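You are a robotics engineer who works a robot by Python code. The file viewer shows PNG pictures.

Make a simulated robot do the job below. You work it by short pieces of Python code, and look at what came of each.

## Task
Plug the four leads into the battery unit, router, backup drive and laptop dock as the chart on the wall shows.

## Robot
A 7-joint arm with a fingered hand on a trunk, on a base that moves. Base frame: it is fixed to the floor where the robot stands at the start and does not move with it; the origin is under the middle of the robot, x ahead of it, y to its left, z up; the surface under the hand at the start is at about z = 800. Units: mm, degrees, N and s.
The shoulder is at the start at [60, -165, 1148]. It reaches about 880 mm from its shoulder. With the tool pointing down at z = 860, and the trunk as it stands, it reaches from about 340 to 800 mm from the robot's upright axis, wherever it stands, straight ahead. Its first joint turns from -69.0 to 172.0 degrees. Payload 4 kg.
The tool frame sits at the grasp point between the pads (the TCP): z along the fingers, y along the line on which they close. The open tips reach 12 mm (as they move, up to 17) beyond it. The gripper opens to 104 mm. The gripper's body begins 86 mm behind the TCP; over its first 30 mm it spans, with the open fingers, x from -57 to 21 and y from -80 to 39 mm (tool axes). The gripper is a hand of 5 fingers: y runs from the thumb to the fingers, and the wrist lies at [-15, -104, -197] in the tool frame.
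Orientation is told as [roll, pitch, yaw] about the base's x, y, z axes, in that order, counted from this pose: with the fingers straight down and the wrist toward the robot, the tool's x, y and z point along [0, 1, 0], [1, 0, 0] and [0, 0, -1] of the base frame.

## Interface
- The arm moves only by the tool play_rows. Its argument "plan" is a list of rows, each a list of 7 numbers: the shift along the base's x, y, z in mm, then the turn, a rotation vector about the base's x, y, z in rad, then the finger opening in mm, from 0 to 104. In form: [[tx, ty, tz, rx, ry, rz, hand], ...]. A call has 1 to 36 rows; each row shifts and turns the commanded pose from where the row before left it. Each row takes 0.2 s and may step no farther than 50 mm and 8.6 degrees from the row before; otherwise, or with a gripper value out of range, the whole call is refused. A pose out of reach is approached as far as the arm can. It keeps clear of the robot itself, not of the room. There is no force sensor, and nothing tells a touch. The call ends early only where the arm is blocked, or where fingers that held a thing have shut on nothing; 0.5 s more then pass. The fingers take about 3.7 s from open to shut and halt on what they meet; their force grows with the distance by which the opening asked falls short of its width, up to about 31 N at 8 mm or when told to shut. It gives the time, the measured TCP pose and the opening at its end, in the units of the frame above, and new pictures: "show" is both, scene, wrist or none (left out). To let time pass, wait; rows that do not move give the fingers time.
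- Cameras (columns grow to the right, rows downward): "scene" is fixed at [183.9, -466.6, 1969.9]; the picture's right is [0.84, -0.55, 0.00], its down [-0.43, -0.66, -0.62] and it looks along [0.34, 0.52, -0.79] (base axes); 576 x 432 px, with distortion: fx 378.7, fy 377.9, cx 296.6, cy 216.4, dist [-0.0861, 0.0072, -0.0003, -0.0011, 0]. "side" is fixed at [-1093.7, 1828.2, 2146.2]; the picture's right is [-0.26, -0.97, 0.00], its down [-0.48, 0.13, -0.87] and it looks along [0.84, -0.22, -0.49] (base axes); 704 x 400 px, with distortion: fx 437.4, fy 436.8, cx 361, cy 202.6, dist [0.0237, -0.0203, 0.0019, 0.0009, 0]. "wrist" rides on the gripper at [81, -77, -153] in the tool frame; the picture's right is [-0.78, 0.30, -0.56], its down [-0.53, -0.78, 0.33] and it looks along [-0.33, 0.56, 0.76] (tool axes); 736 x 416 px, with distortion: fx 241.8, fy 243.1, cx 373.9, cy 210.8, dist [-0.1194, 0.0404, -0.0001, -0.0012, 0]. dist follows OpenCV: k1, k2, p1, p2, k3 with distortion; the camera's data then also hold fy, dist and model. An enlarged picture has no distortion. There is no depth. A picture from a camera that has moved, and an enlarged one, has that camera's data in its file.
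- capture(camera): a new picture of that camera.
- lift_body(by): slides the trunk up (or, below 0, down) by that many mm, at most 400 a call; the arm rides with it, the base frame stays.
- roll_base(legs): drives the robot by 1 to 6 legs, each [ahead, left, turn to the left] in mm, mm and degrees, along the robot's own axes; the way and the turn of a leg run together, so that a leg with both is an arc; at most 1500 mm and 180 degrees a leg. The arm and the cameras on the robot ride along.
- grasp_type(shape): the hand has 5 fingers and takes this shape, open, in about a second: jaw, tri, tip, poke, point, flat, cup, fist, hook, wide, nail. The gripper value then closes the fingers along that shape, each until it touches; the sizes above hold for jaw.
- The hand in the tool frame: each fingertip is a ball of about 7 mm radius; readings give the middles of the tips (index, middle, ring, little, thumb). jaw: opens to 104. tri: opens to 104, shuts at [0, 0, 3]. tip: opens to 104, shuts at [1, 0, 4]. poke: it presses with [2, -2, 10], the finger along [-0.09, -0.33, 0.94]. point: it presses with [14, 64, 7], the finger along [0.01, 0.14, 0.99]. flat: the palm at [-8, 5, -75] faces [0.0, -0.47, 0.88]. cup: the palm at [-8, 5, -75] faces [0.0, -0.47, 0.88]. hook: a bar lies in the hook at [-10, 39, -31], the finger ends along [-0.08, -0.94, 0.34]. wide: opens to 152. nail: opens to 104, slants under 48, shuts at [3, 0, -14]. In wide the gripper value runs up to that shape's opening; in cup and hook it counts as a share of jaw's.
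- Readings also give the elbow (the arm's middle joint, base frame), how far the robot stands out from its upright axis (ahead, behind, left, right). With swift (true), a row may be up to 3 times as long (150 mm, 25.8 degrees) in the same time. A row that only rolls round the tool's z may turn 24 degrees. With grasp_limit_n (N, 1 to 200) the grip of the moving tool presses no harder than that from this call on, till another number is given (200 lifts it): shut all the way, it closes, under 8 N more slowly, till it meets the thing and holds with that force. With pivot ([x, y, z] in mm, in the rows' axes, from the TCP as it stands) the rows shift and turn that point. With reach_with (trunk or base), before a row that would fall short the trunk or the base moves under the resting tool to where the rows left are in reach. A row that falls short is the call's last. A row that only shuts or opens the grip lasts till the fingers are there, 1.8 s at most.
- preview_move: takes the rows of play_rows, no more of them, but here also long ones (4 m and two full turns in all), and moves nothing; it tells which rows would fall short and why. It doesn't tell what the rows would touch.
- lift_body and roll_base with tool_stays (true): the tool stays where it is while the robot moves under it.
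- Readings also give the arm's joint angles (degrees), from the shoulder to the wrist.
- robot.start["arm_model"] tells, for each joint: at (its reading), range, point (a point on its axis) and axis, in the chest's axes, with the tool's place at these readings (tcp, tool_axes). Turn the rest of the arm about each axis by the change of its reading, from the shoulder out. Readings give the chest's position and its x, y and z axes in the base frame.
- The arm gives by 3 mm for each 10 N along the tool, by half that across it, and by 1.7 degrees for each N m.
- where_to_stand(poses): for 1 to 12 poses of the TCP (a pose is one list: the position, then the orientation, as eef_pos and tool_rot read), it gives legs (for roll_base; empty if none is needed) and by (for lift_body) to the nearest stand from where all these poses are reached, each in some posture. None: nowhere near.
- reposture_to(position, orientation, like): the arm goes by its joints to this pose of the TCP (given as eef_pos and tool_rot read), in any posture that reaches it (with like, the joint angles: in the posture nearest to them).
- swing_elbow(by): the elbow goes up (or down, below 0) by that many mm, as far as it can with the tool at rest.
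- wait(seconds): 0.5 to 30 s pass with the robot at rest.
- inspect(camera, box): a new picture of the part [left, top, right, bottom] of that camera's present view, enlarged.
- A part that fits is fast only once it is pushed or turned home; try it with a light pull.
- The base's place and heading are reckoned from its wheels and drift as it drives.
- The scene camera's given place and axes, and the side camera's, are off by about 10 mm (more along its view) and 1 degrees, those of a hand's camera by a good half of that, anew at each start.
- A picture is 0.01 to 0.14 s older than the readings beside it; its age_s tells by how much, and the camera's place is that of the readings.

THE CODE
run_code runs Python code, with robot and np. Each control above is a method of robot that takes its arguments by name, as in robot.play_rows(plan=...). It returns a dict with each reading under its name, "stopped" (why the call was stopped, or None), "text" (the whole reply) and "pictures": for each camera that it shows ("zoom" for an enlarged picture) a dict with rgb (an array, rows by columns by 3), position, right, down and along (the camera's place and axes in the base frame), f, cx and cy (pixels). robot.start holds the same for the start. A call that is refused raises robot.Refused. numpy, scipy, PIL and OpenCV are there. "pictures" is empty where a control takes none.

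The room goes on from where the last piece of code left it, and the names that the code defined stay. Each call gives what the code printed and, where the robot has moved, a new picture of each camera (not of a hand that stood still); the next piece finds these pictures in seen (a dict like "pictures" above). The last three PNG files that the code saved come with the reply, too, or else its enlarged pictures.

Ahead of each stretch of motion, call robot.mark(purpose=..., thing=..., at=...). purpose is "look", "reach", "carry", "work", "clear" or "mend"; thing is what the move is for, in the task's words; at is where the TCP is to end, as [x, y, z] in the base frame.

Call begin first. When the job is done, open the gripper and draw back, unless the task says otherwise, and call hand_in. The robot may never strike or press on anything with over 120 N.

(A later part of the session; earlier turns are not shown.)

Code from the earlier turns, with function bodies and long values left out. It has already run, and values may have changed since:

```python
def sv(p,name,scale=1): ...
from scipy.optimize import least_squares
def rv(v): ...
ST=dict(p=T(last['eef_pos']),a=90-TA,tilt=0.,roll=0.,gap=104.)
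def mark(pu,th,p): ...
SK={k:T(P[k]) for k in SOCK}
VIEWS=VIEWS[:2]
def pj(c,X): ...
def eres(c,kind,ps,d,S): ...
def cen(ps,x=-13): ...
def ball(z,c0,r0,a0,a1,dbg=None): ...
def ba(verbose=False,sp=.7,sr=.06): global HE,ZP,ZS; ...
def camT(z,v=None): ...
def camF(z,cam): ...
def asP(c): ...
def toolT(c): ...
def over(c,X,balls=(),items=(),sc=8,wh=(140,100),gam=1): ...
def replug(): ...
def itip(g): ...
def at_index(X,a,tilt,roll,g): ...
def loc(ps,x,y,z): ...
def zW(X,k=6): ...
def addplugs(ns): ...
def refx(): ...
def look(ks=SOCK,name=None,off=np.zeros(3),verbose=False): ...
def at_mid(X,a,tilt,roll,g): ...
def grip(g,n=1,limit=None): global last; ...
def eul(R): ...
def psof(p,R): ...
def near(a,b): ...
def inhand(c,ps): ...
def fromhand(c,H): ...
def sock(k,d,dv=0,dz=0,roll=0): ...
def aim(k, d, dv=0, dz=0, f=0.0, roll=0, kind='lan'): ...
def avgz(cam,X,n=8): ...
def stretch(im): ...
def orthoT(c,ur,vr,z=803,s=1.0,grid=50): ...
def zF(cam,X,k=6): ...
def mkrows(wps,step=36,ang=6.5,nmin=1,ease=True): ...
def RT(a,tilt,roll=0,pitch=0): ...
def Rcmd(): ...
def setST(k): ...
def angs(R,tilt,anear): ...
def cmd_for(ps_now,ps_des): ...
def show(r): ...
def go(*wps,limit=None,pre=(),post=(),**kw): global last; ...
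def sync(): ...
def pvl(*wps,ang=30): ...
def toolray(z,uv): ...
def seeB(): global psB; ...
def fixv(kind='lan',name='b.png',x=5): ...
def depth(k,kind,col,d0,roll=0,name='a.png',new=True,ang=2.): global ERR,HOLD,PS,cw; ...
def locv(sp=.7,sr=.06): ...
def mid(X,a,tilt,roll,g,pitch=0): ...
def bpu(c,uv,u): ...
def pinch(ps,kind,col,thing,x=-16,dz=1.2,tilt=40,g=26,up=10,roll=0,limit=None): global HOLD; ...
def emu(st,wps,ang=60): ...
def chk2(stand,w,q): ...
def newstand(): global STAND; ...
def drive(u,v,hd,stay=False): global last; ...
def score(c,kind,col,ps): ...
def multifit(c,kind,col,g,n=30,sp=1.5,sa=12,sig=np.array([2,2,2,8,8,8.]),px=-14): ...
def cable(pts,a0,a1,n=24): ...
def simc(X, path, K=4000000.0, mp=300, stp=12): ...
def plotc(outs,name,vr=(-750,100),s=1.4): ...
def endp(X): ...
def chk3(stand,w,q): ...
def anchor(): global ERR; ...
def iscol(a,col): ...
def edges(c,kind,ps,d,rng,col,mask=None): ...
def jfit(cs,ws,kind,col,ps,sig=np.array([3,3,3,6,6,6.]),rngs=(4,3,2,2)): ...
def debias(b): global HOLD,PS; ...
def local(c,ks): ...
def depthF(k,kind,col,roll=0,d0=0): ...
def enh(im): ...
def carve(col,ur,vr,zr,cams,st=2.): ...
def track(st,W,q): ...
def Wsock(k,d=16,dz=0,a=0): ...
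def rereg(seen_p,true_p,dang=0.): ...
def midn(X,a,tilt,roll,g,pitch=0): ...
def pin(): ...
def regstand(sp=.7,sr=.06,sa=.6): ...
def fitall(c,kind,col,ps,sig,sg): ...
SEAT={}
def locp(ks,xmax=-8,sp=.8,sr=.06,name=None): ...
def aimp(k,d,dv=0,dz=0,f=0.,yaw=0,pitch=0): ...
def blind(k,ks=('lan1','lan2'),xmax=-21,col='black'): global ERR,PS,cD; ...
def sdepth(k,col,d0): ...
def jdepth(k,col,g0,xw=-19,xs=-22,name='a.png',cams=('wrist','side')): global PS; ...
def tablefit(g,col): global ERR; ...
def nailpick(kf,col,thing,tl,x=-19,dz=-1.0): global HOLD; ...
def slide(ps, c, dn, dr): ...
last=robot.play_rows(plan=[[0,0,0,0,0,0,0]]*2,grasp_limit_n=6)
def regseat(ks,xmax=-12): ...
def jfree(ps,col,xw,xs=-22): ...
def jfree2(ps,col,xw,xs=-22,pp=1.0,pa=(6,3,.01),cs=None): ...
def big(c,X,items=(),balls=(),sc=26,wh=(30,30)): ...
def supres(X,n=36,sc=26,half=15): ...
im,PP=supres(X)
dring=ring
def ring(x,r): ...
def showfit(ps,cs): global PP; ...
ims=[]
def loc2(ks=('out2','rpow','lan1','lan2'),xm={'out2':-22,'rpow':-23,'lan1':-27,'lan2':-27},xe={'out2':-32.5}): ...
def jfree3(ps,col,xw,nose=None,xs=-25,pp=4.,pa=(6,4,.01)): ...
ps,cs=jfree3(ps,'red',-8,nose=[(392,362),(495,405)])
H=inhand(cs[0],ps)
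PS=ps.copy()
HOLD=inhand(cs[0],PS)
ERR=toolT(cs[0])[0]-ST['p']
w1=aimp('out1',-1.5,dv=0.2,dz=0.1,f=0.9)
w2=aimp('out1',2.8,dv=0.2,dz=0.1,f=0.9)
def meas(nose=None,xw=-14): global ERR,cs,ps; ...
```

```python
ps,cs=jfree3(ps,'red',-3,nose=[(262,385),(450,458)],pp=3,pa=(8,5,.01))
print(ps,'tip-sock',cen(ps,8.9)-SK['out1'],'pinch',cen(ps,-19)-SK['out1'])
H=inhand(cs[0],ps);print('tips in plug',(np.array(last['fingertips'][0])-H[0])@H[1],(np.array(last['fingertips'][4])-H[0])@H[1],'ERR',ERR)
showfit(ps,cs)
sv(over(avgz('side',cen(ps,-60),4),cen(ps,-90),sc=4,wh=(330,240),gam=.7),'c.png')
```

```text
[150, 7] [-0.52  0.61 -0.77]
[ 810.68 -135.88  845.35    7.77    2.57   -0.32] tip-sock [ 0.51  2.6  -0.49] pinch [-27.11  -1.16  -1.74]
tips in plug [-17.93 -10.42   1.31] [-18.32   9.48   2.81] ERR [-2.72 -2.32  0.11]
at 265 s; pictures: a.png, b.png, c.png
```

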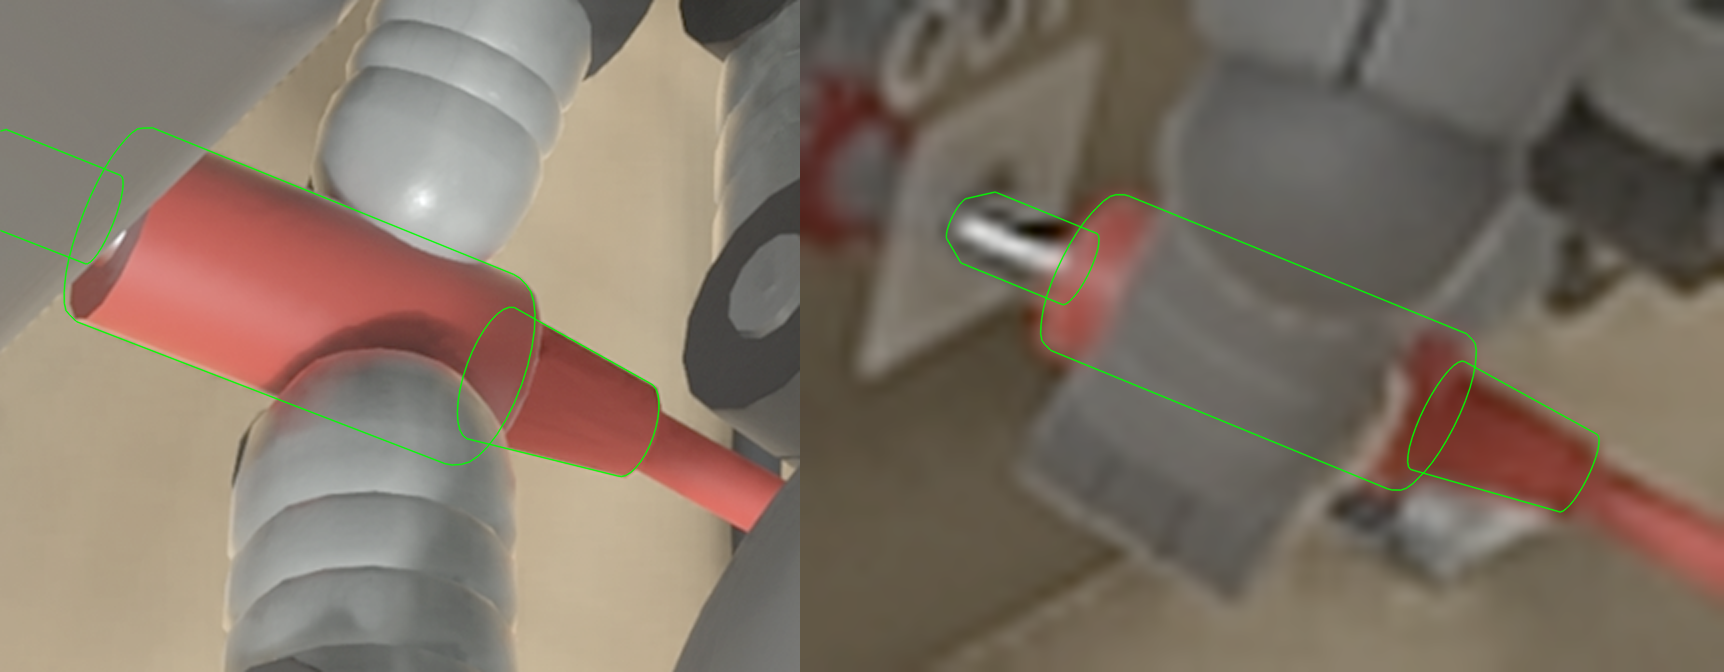

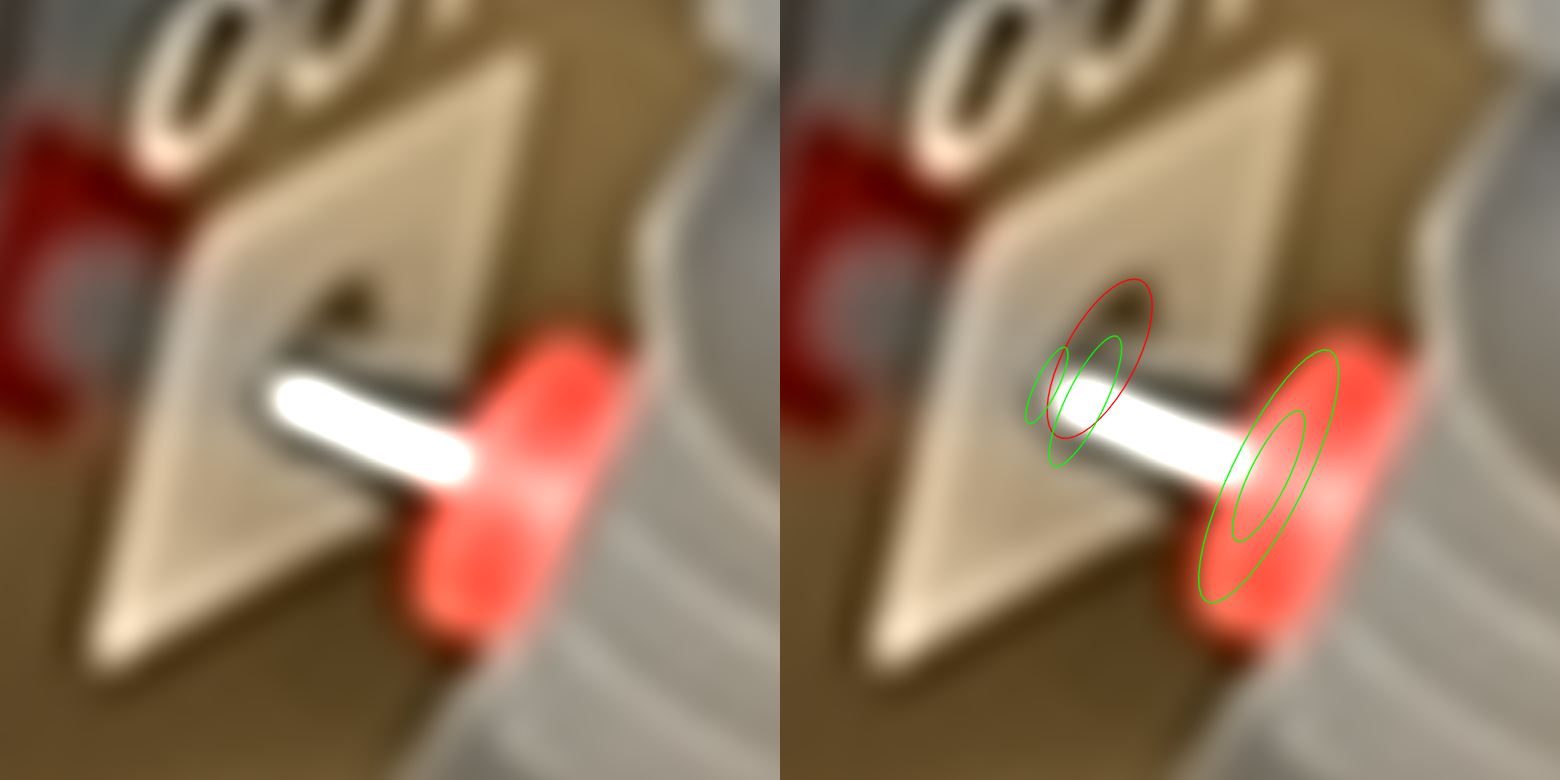

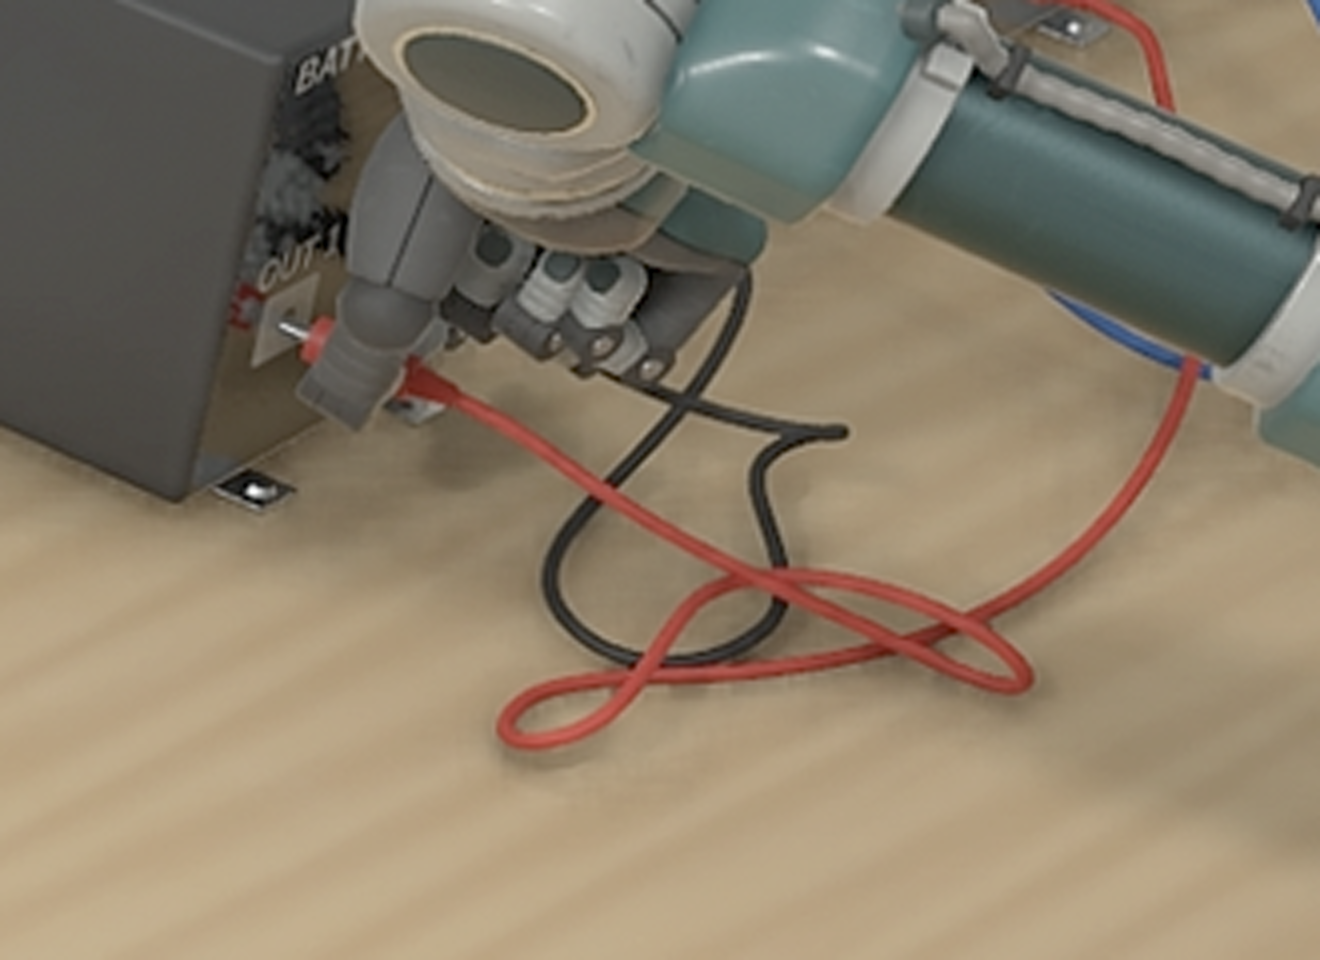

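```python
PS=ps.copy();PS[2]-=.2;HOLD=inhand(cs[0],PS)
w0=dict(p=ST['p']+[-5.5,0,0])
w1=aimp('out1',-6.8,dv=0,dz=-0.2,f=0.9);w2=aimp('out1',-4.0,dv=0,dz=-0.2,f=0.9)
print(w1,w2);pvl(w0,w1,w2)
mark('mend','red lead plug at battery OUT 1',w2['p'])
go(w0,w1,w2,step=2.8,ang=3.6,post=[0,0])
meas(xw=-8)
```

```text
{'p': array([ 786.67, -137.63,  833.59]), 'a': np.float64(-3.53545726407512), 'pitch': np.float64(-2.254636079716543), 'roll': np.float64(-0.387562483132129), 'tilt': np.float64(13.0)} {'p': array([ 789.47, -137.63,  833.59]), 'a': np.float64(-3.53545726407512), 'pitch': np.float64(-2.254636079716543), 'roll': np.float64(-0.387562483132129), 'tilt': np.float64(13.0)}
3 every row is in reach

t 267.7 stop None | tcpT [ 787.9  -137.56  831.7 ] err [-1.57  0.07 -1.89] rerr [ 0.11  0.34 -0.25] gap 4.5 
  q [33.0, 21.8, -4.1, 72.7, -19.1, -110.3, 107.9] elbow [ 448. -145.  959.] chest z 1212.7 tips [4.6, 8.1, -13.1] [2.9, -11.7, -15.0]

  loc2 [-0.04 -0.77  0.38  0.    0.    0.  ] [2, 27, 24, 21] 0.37
pred [ 808.07 -135.7   846.04    1.12    0.14   -0.05] [-2.01  1.75 -0.18]
[98, 7] []
[ 808.45 -136.08  845.6     0.75   -0.17   -0.05] tip-sock [-1.63  1.32 -0.67] pinch [-29.53   0.95  -0.58]
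tips in plug [-18.24 -10.16   1.85] [-18.77   9.74   3.34] ERR [-0.74 -0.68  0.17]
at 268 s; pictures: scene, wrist, side, c.png, a.png, b.png
```

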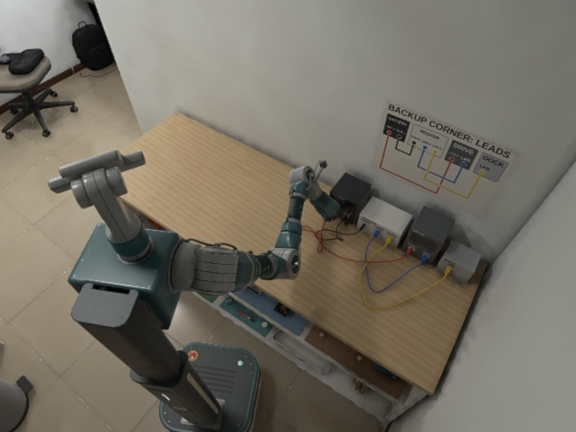

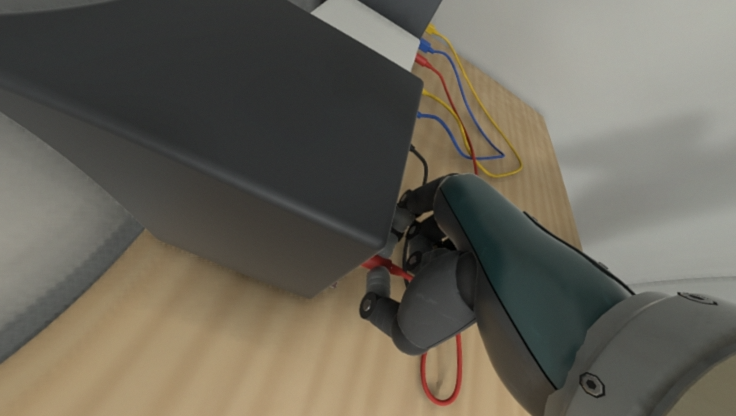

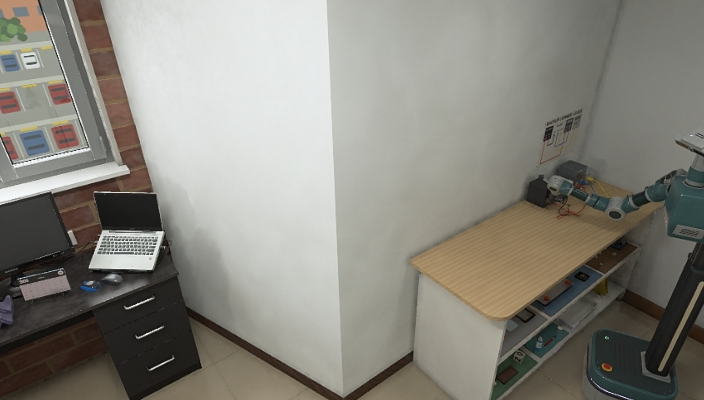

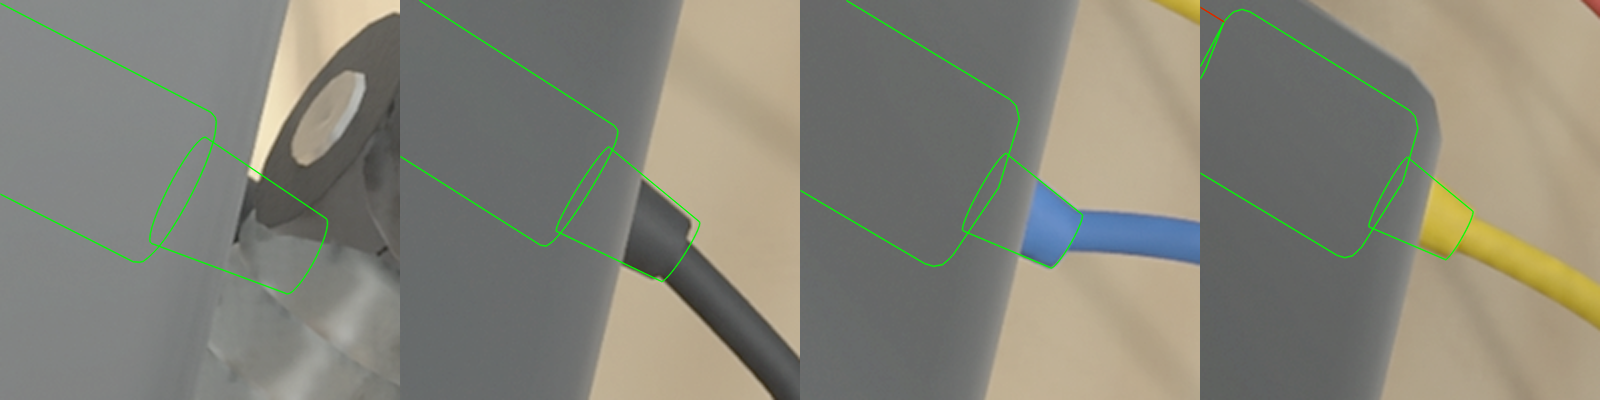

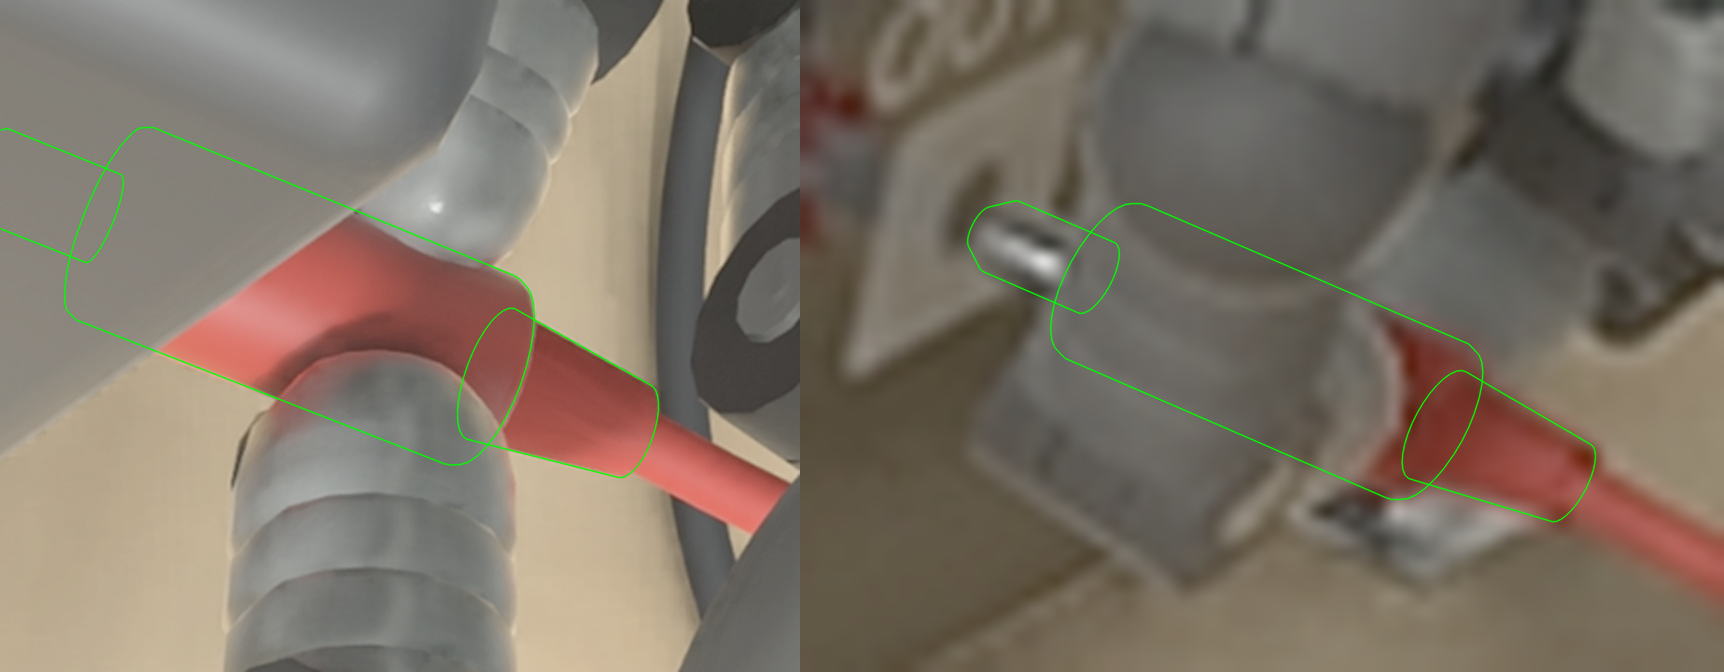

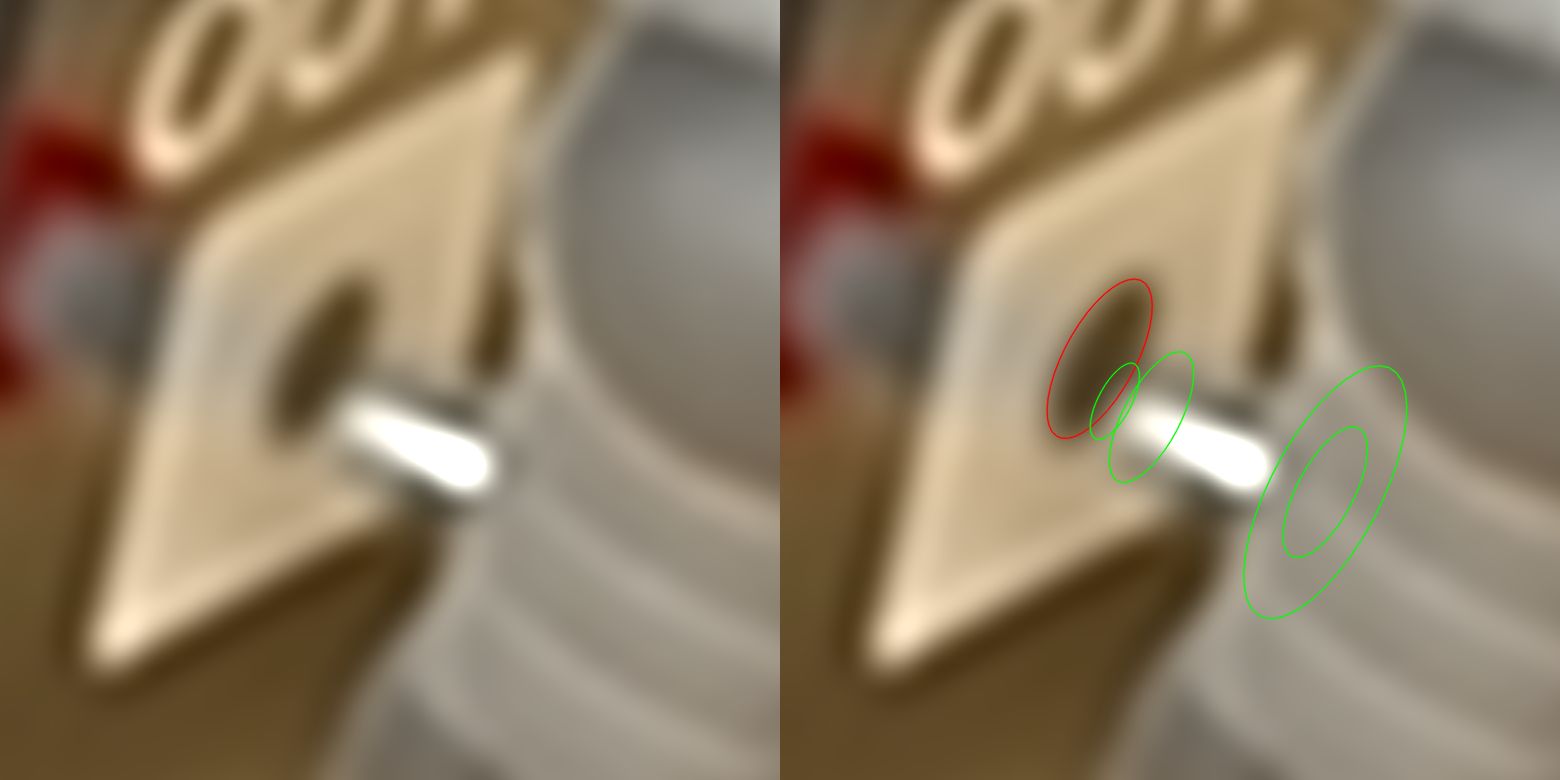

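```python
PS=ps.copy();HOLD=inhand(cs[0],PS)
w=dict(p=ST['p']+[1.2,-1.15,0.7])
mark('work','red lead plug into battery OUT 1',w['p'])
go(w,step=1,post=[0])
meas(xw=-14)
```

```text
t 268.7 stop None | tcpT [ 789.55 -137.35  833.4 ] err [-1.12  1.44 -0.89] rerr [ 0.11  0.34 -0.25] gap 4.4 
  q [33.2, 21.9, -4.1, 72.5, -19.1, -110.2, 107.8] elbow [ 450. -143.  957.] chest z 1212.7 tips [4.6, 8.1, -13.1] [4.1, -11.5, -14.0]

  loc2 [-0.38 -0.72  0.76 -0.02  0.01 -0.  ] [0, 23, 20, 17] 0.39
pred [ 810.04 -136.49  846.57    0.69   -0.17   -0.06] [-0.04  0.9   0.31]
[90, 6] []
[ 810.24 -135.77  846.47    1.37   -0.06   -0.06] tip-sock [0.15 1.72 0.22] pinch [-27.74   1.06   0.25]
tips in plug [-18.56 -10.66   1.99] [-17.51   8.93   2.72] ERR [-0.35  0.08  0.45]
at 269 s; pictures: scene, wrist, side, c.png, a.png, b.png
```

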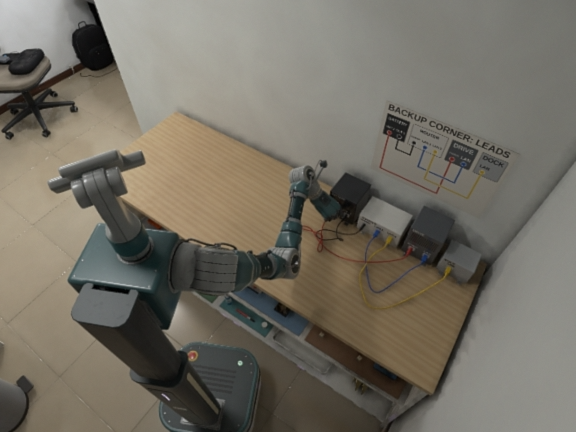

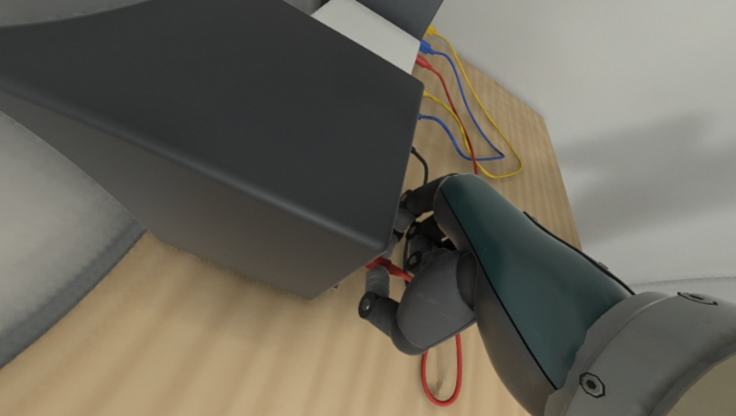

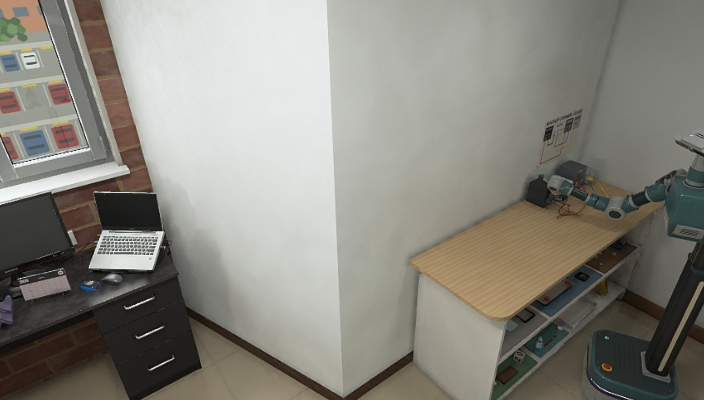

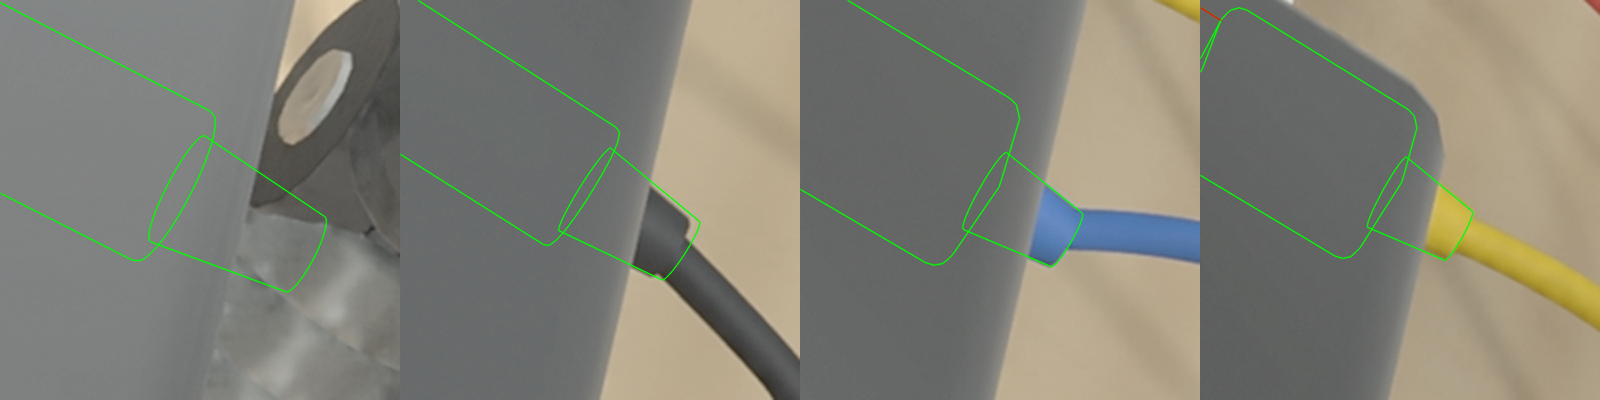

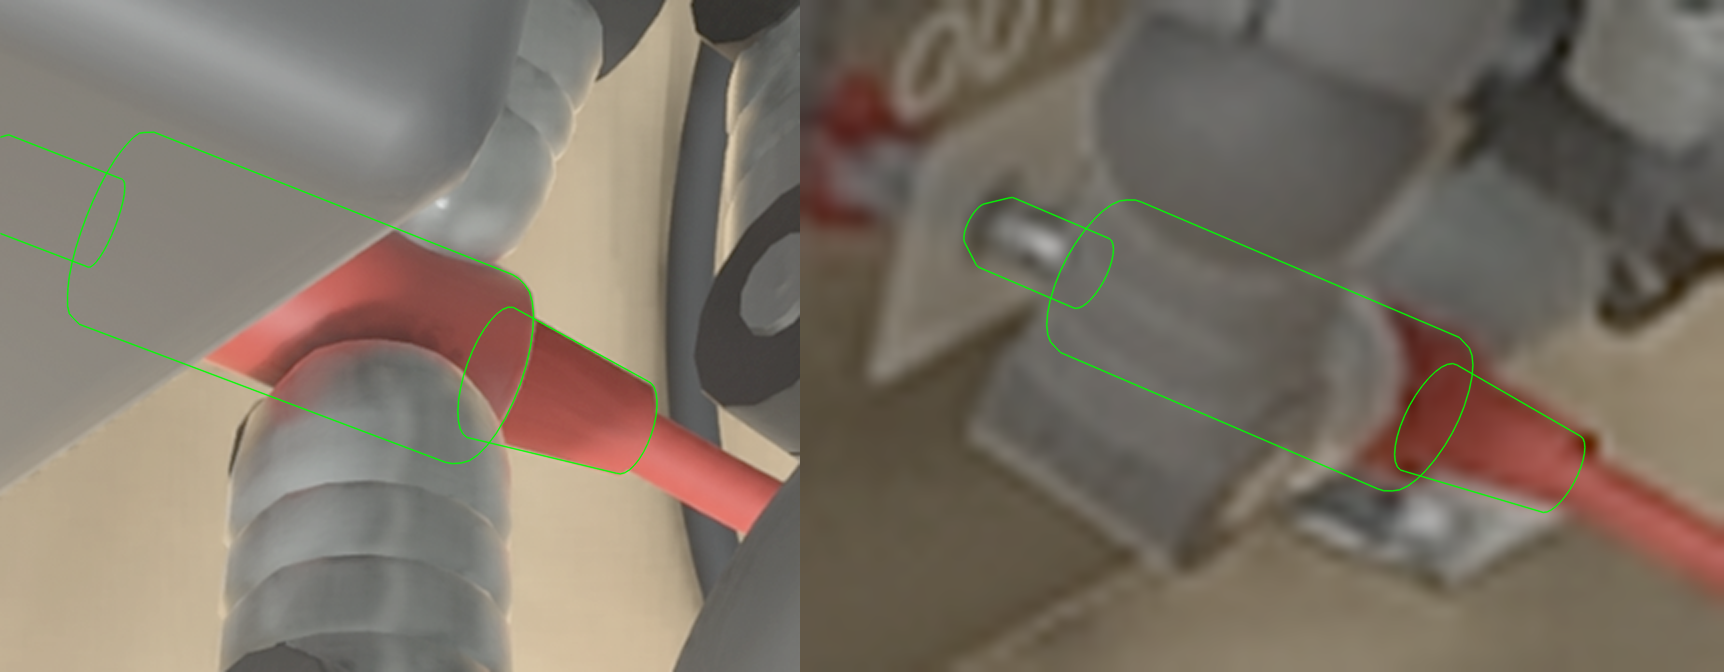

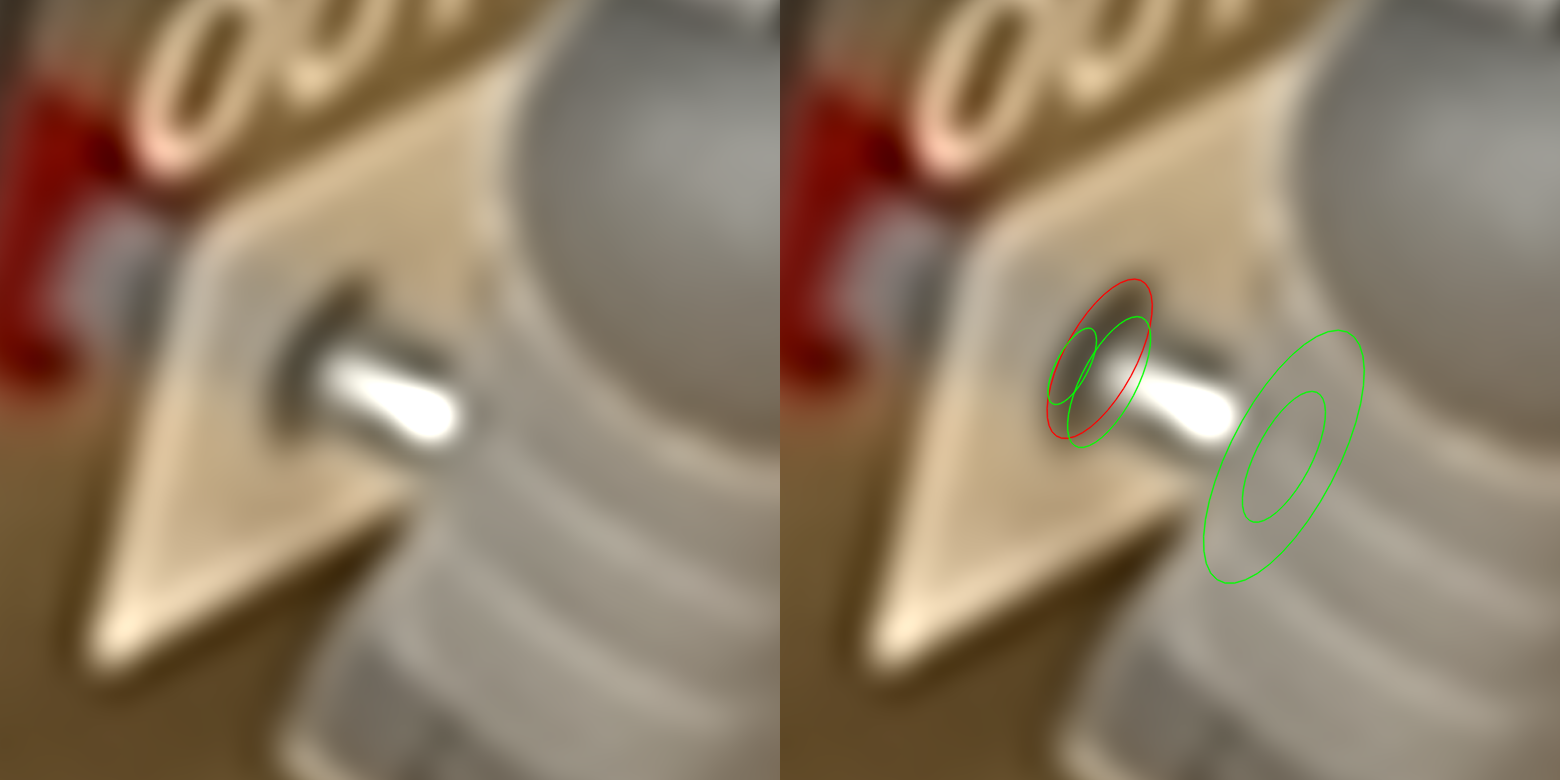

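```python
w1=dict(p=ST['p']+[0.3,-0.7,0]);w=dict(p=ST['p']+[3.6,-0.7,0])
mark('work','red lead plug into battery OUT 1',w['p'])
go(w1,w,step=1.2,post=[0])
meas(xw=-19)
```

```text
t 270.0 stop None | tcpT [ 792.55 -139.43  834.4 ] err [-1.72  0.06  0.11] rerr [ 0.1   0.24 -0.25] gap 4.3 
  q [33.6, 22.0, -4.1, 71.7, -19.1, -109.7, 107.7] elbow [ 453. -148.  963.] chest z 1212.9 tips [4.6, 8.1, -13.1] [3.6, -13.5, -15.2]

  loc2 [-0.17  0.24 -0.44  0.02 -0.   -0.  ] [0, 11, 9, 7] 0.38
pred [ 812.74 -138.13  847.13    0.7    -0.17   -0.09] [ 2.65 -0.74  0.86]
[71, 6] []
[ 812.32 -136.98  846.98    3.23   -0.67   -0.09] tip-sock [2.22 0.8  0.64] pinch [-25.63  -0.77   0.97]
tips in plug [-18.34 -10.51   1.83] [-17.14  11.1    3.66] ERR [-1.25 -0.88  1.  ]
at 270 s; pictures: scene, wrist, side, c.png, a.png, b.png
```

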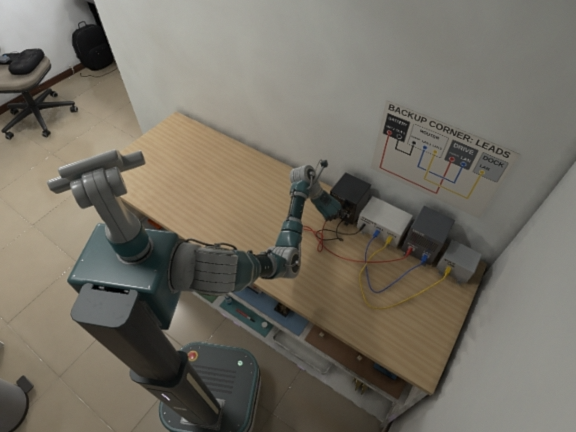

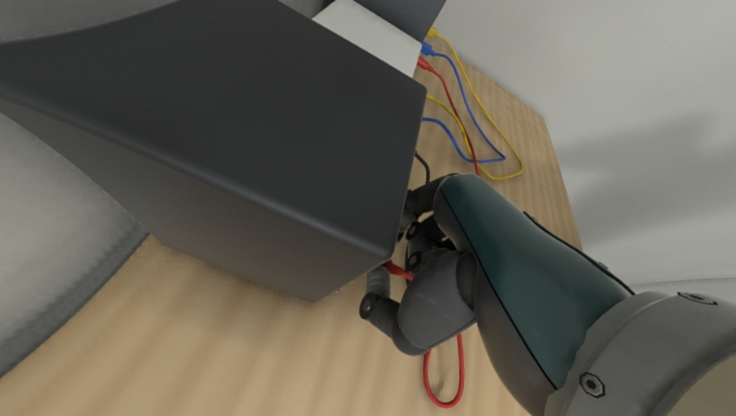

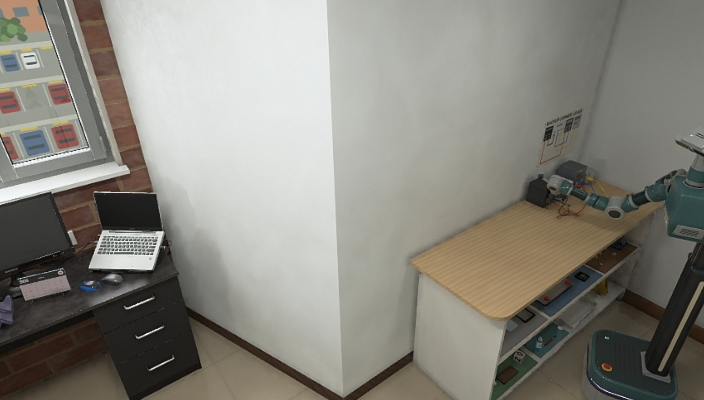

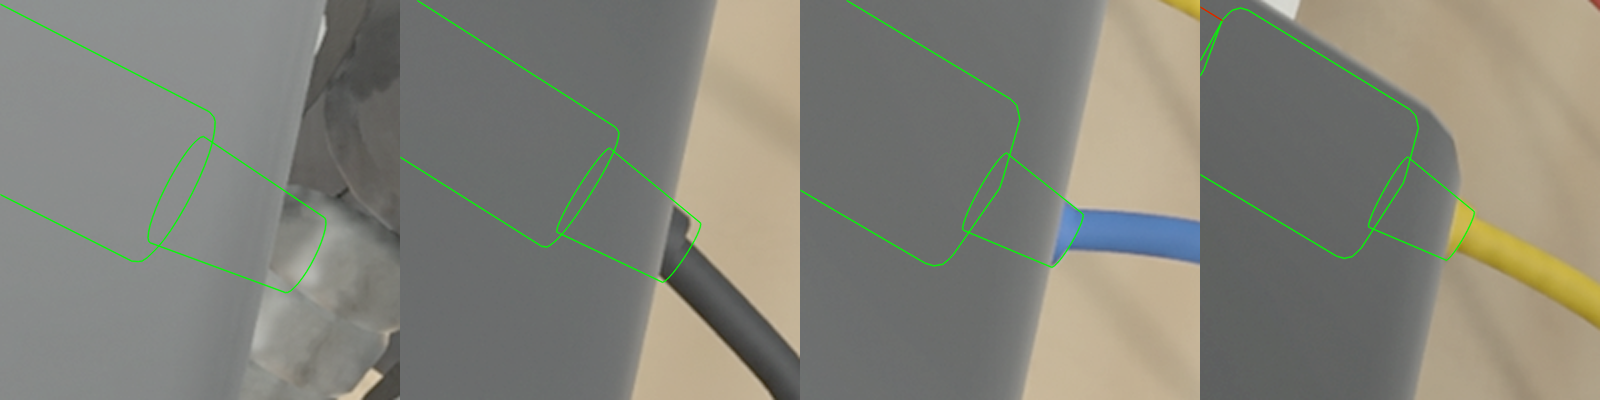

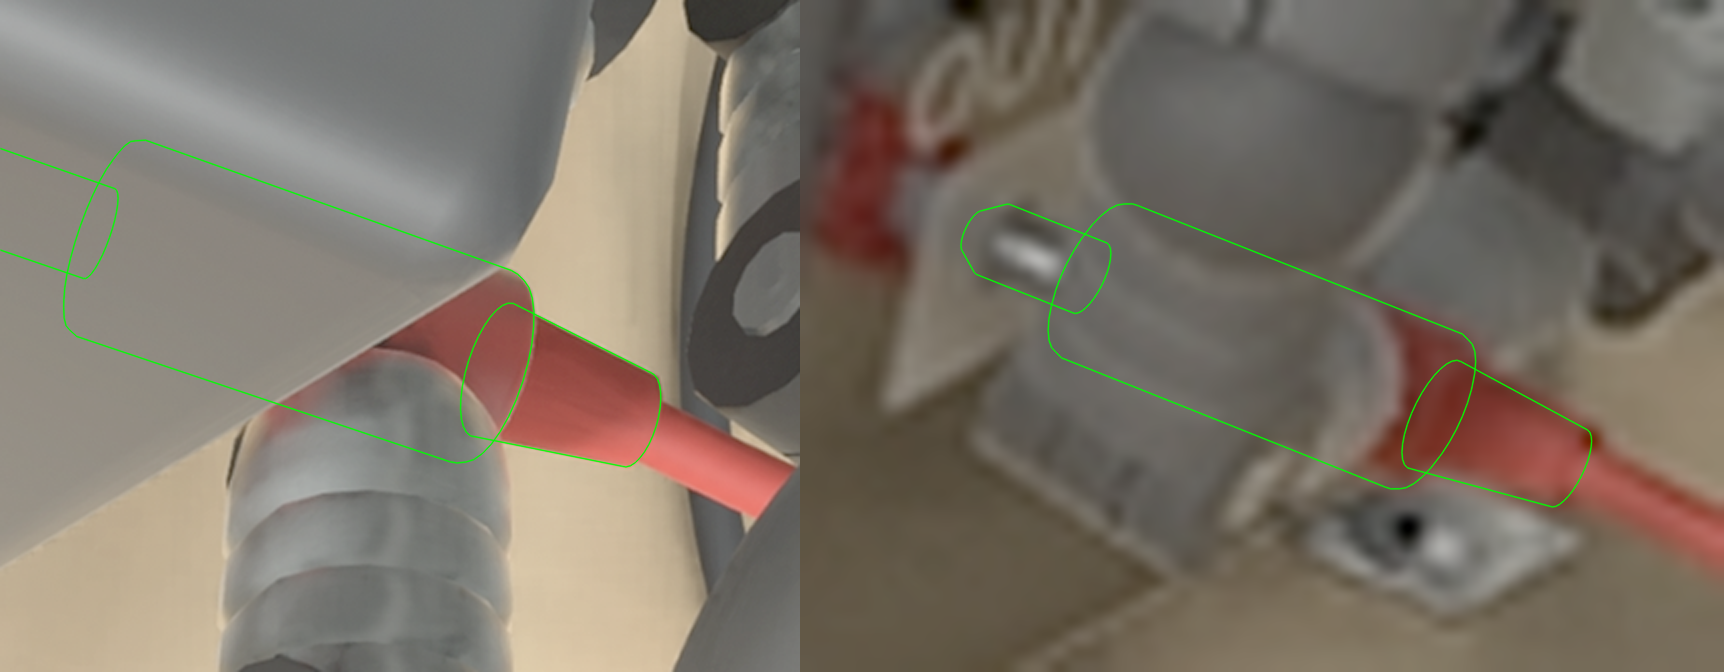

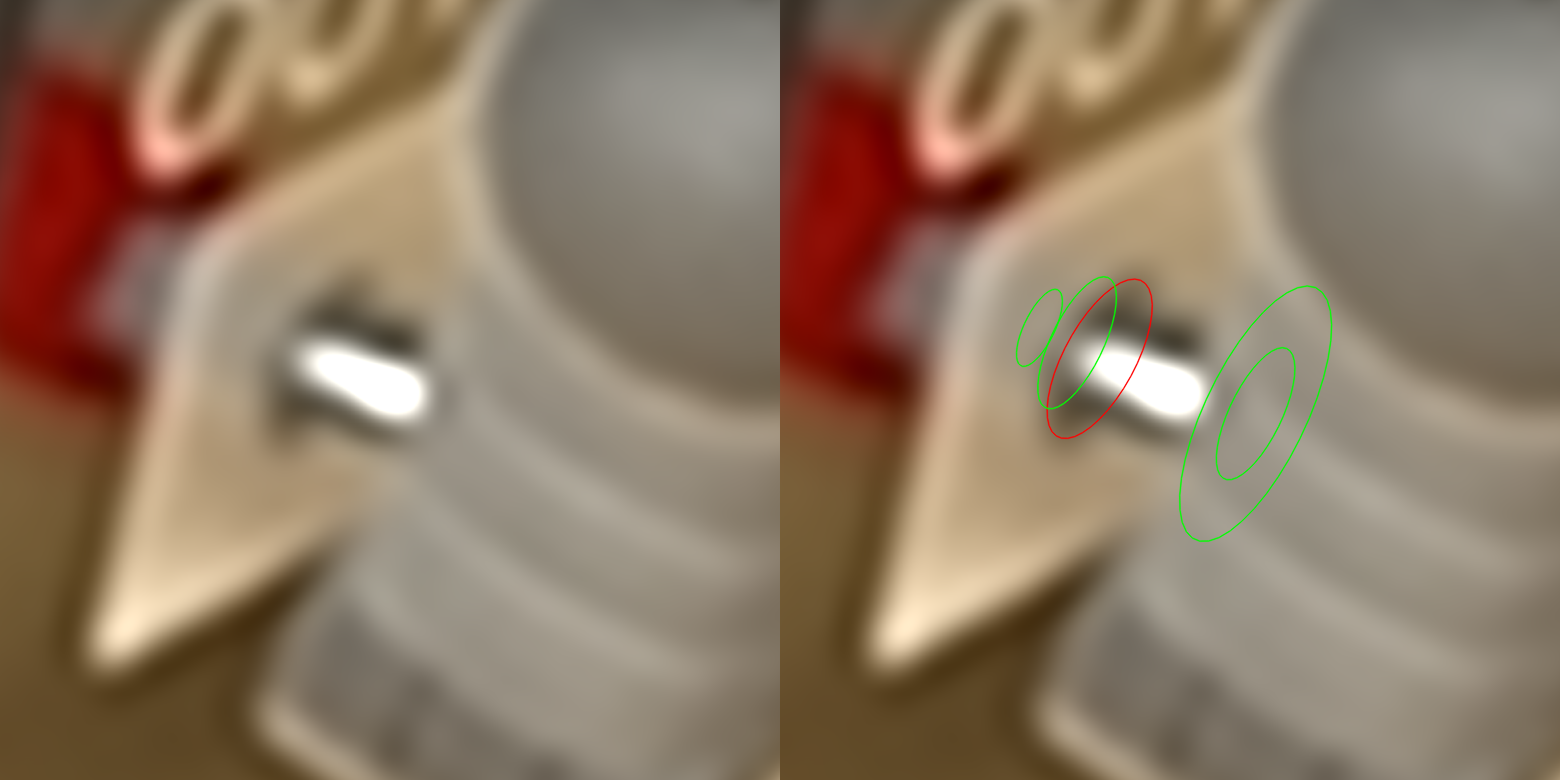

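```python
PS=ps.copy();HOLD=inhand(cs[0],PS)
w1=dict(p=ST['p']+[2,0.7,-0.4]);w=dict(p=ST['p']+[7.5,1.3,-0.5])
mark('work','red lead plug into battery OUT 1',w['p'])
go(w1,w,step=1.8,limit=11.5)
def meas2(sh0):
    global ps,cs
    VIEWS.append(look(ks=[]));VIEWS[-1]['d']=np.r_[-.2,-.6,.3,0,0,0]
    c=camT(robot.capture(camera='wrist')['pictures']['wrist']);g=fromhand(c,HOLD);print('pred',g,g[:3]-SK['out1'],'ERR',toolT(c)[0]-ST['p'])
    jdepth('out1','red',[sh0,PS[3],PS[4]],xw=-28,xs=-24,name='c.png')
    im,PP=supres(SK['out1']+[-18,0,0],n=24,sc=13,half=30);im=np.clip((im-10)*2.2,0,255).astype('u1');im2=im.copy();globals()['PP']=PP
    dring(im2,sock('out1',0),0,3.35,(255,0,0))
    for x,r_ in [(0,5.3),(-25.5,6),(-26.1,4.16),(-36.2,2.97)]: dring(im2,PS,x,r_,(0,255,0))
    sv(np.hstack([im,im2]),'b.png')
meas2(-3)
```

```text
t 271.7 stop None | tcpT [ 797.03 -137.45  832.4 ] err [-4.75  0.74 -1.39] rerr [-0.    0.15 -0.25] gap 4.3 
  q [34.9, 21.7, -4.3, 69.2, -19.3, -108.7, 107.9] elbow [ 458. -142.  967.] chest z 1212.7 tips [3.5, 7.6, -13.0] [2.8, -12.0, -14.9]

pred [ 817.64 -136.5   845.53    3.25   -0.63   -0.13] [-1.35  0.78 -0.71] ERR [-3.43 -1.7   0.03]
out1 shoulder,yaw,pitch,dv,dz [-3.19  0.6   1.2  -0.01  0.  ] [59, 6]
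at 272 s; pictures: scene, wrist, side, c.png, b.png
```

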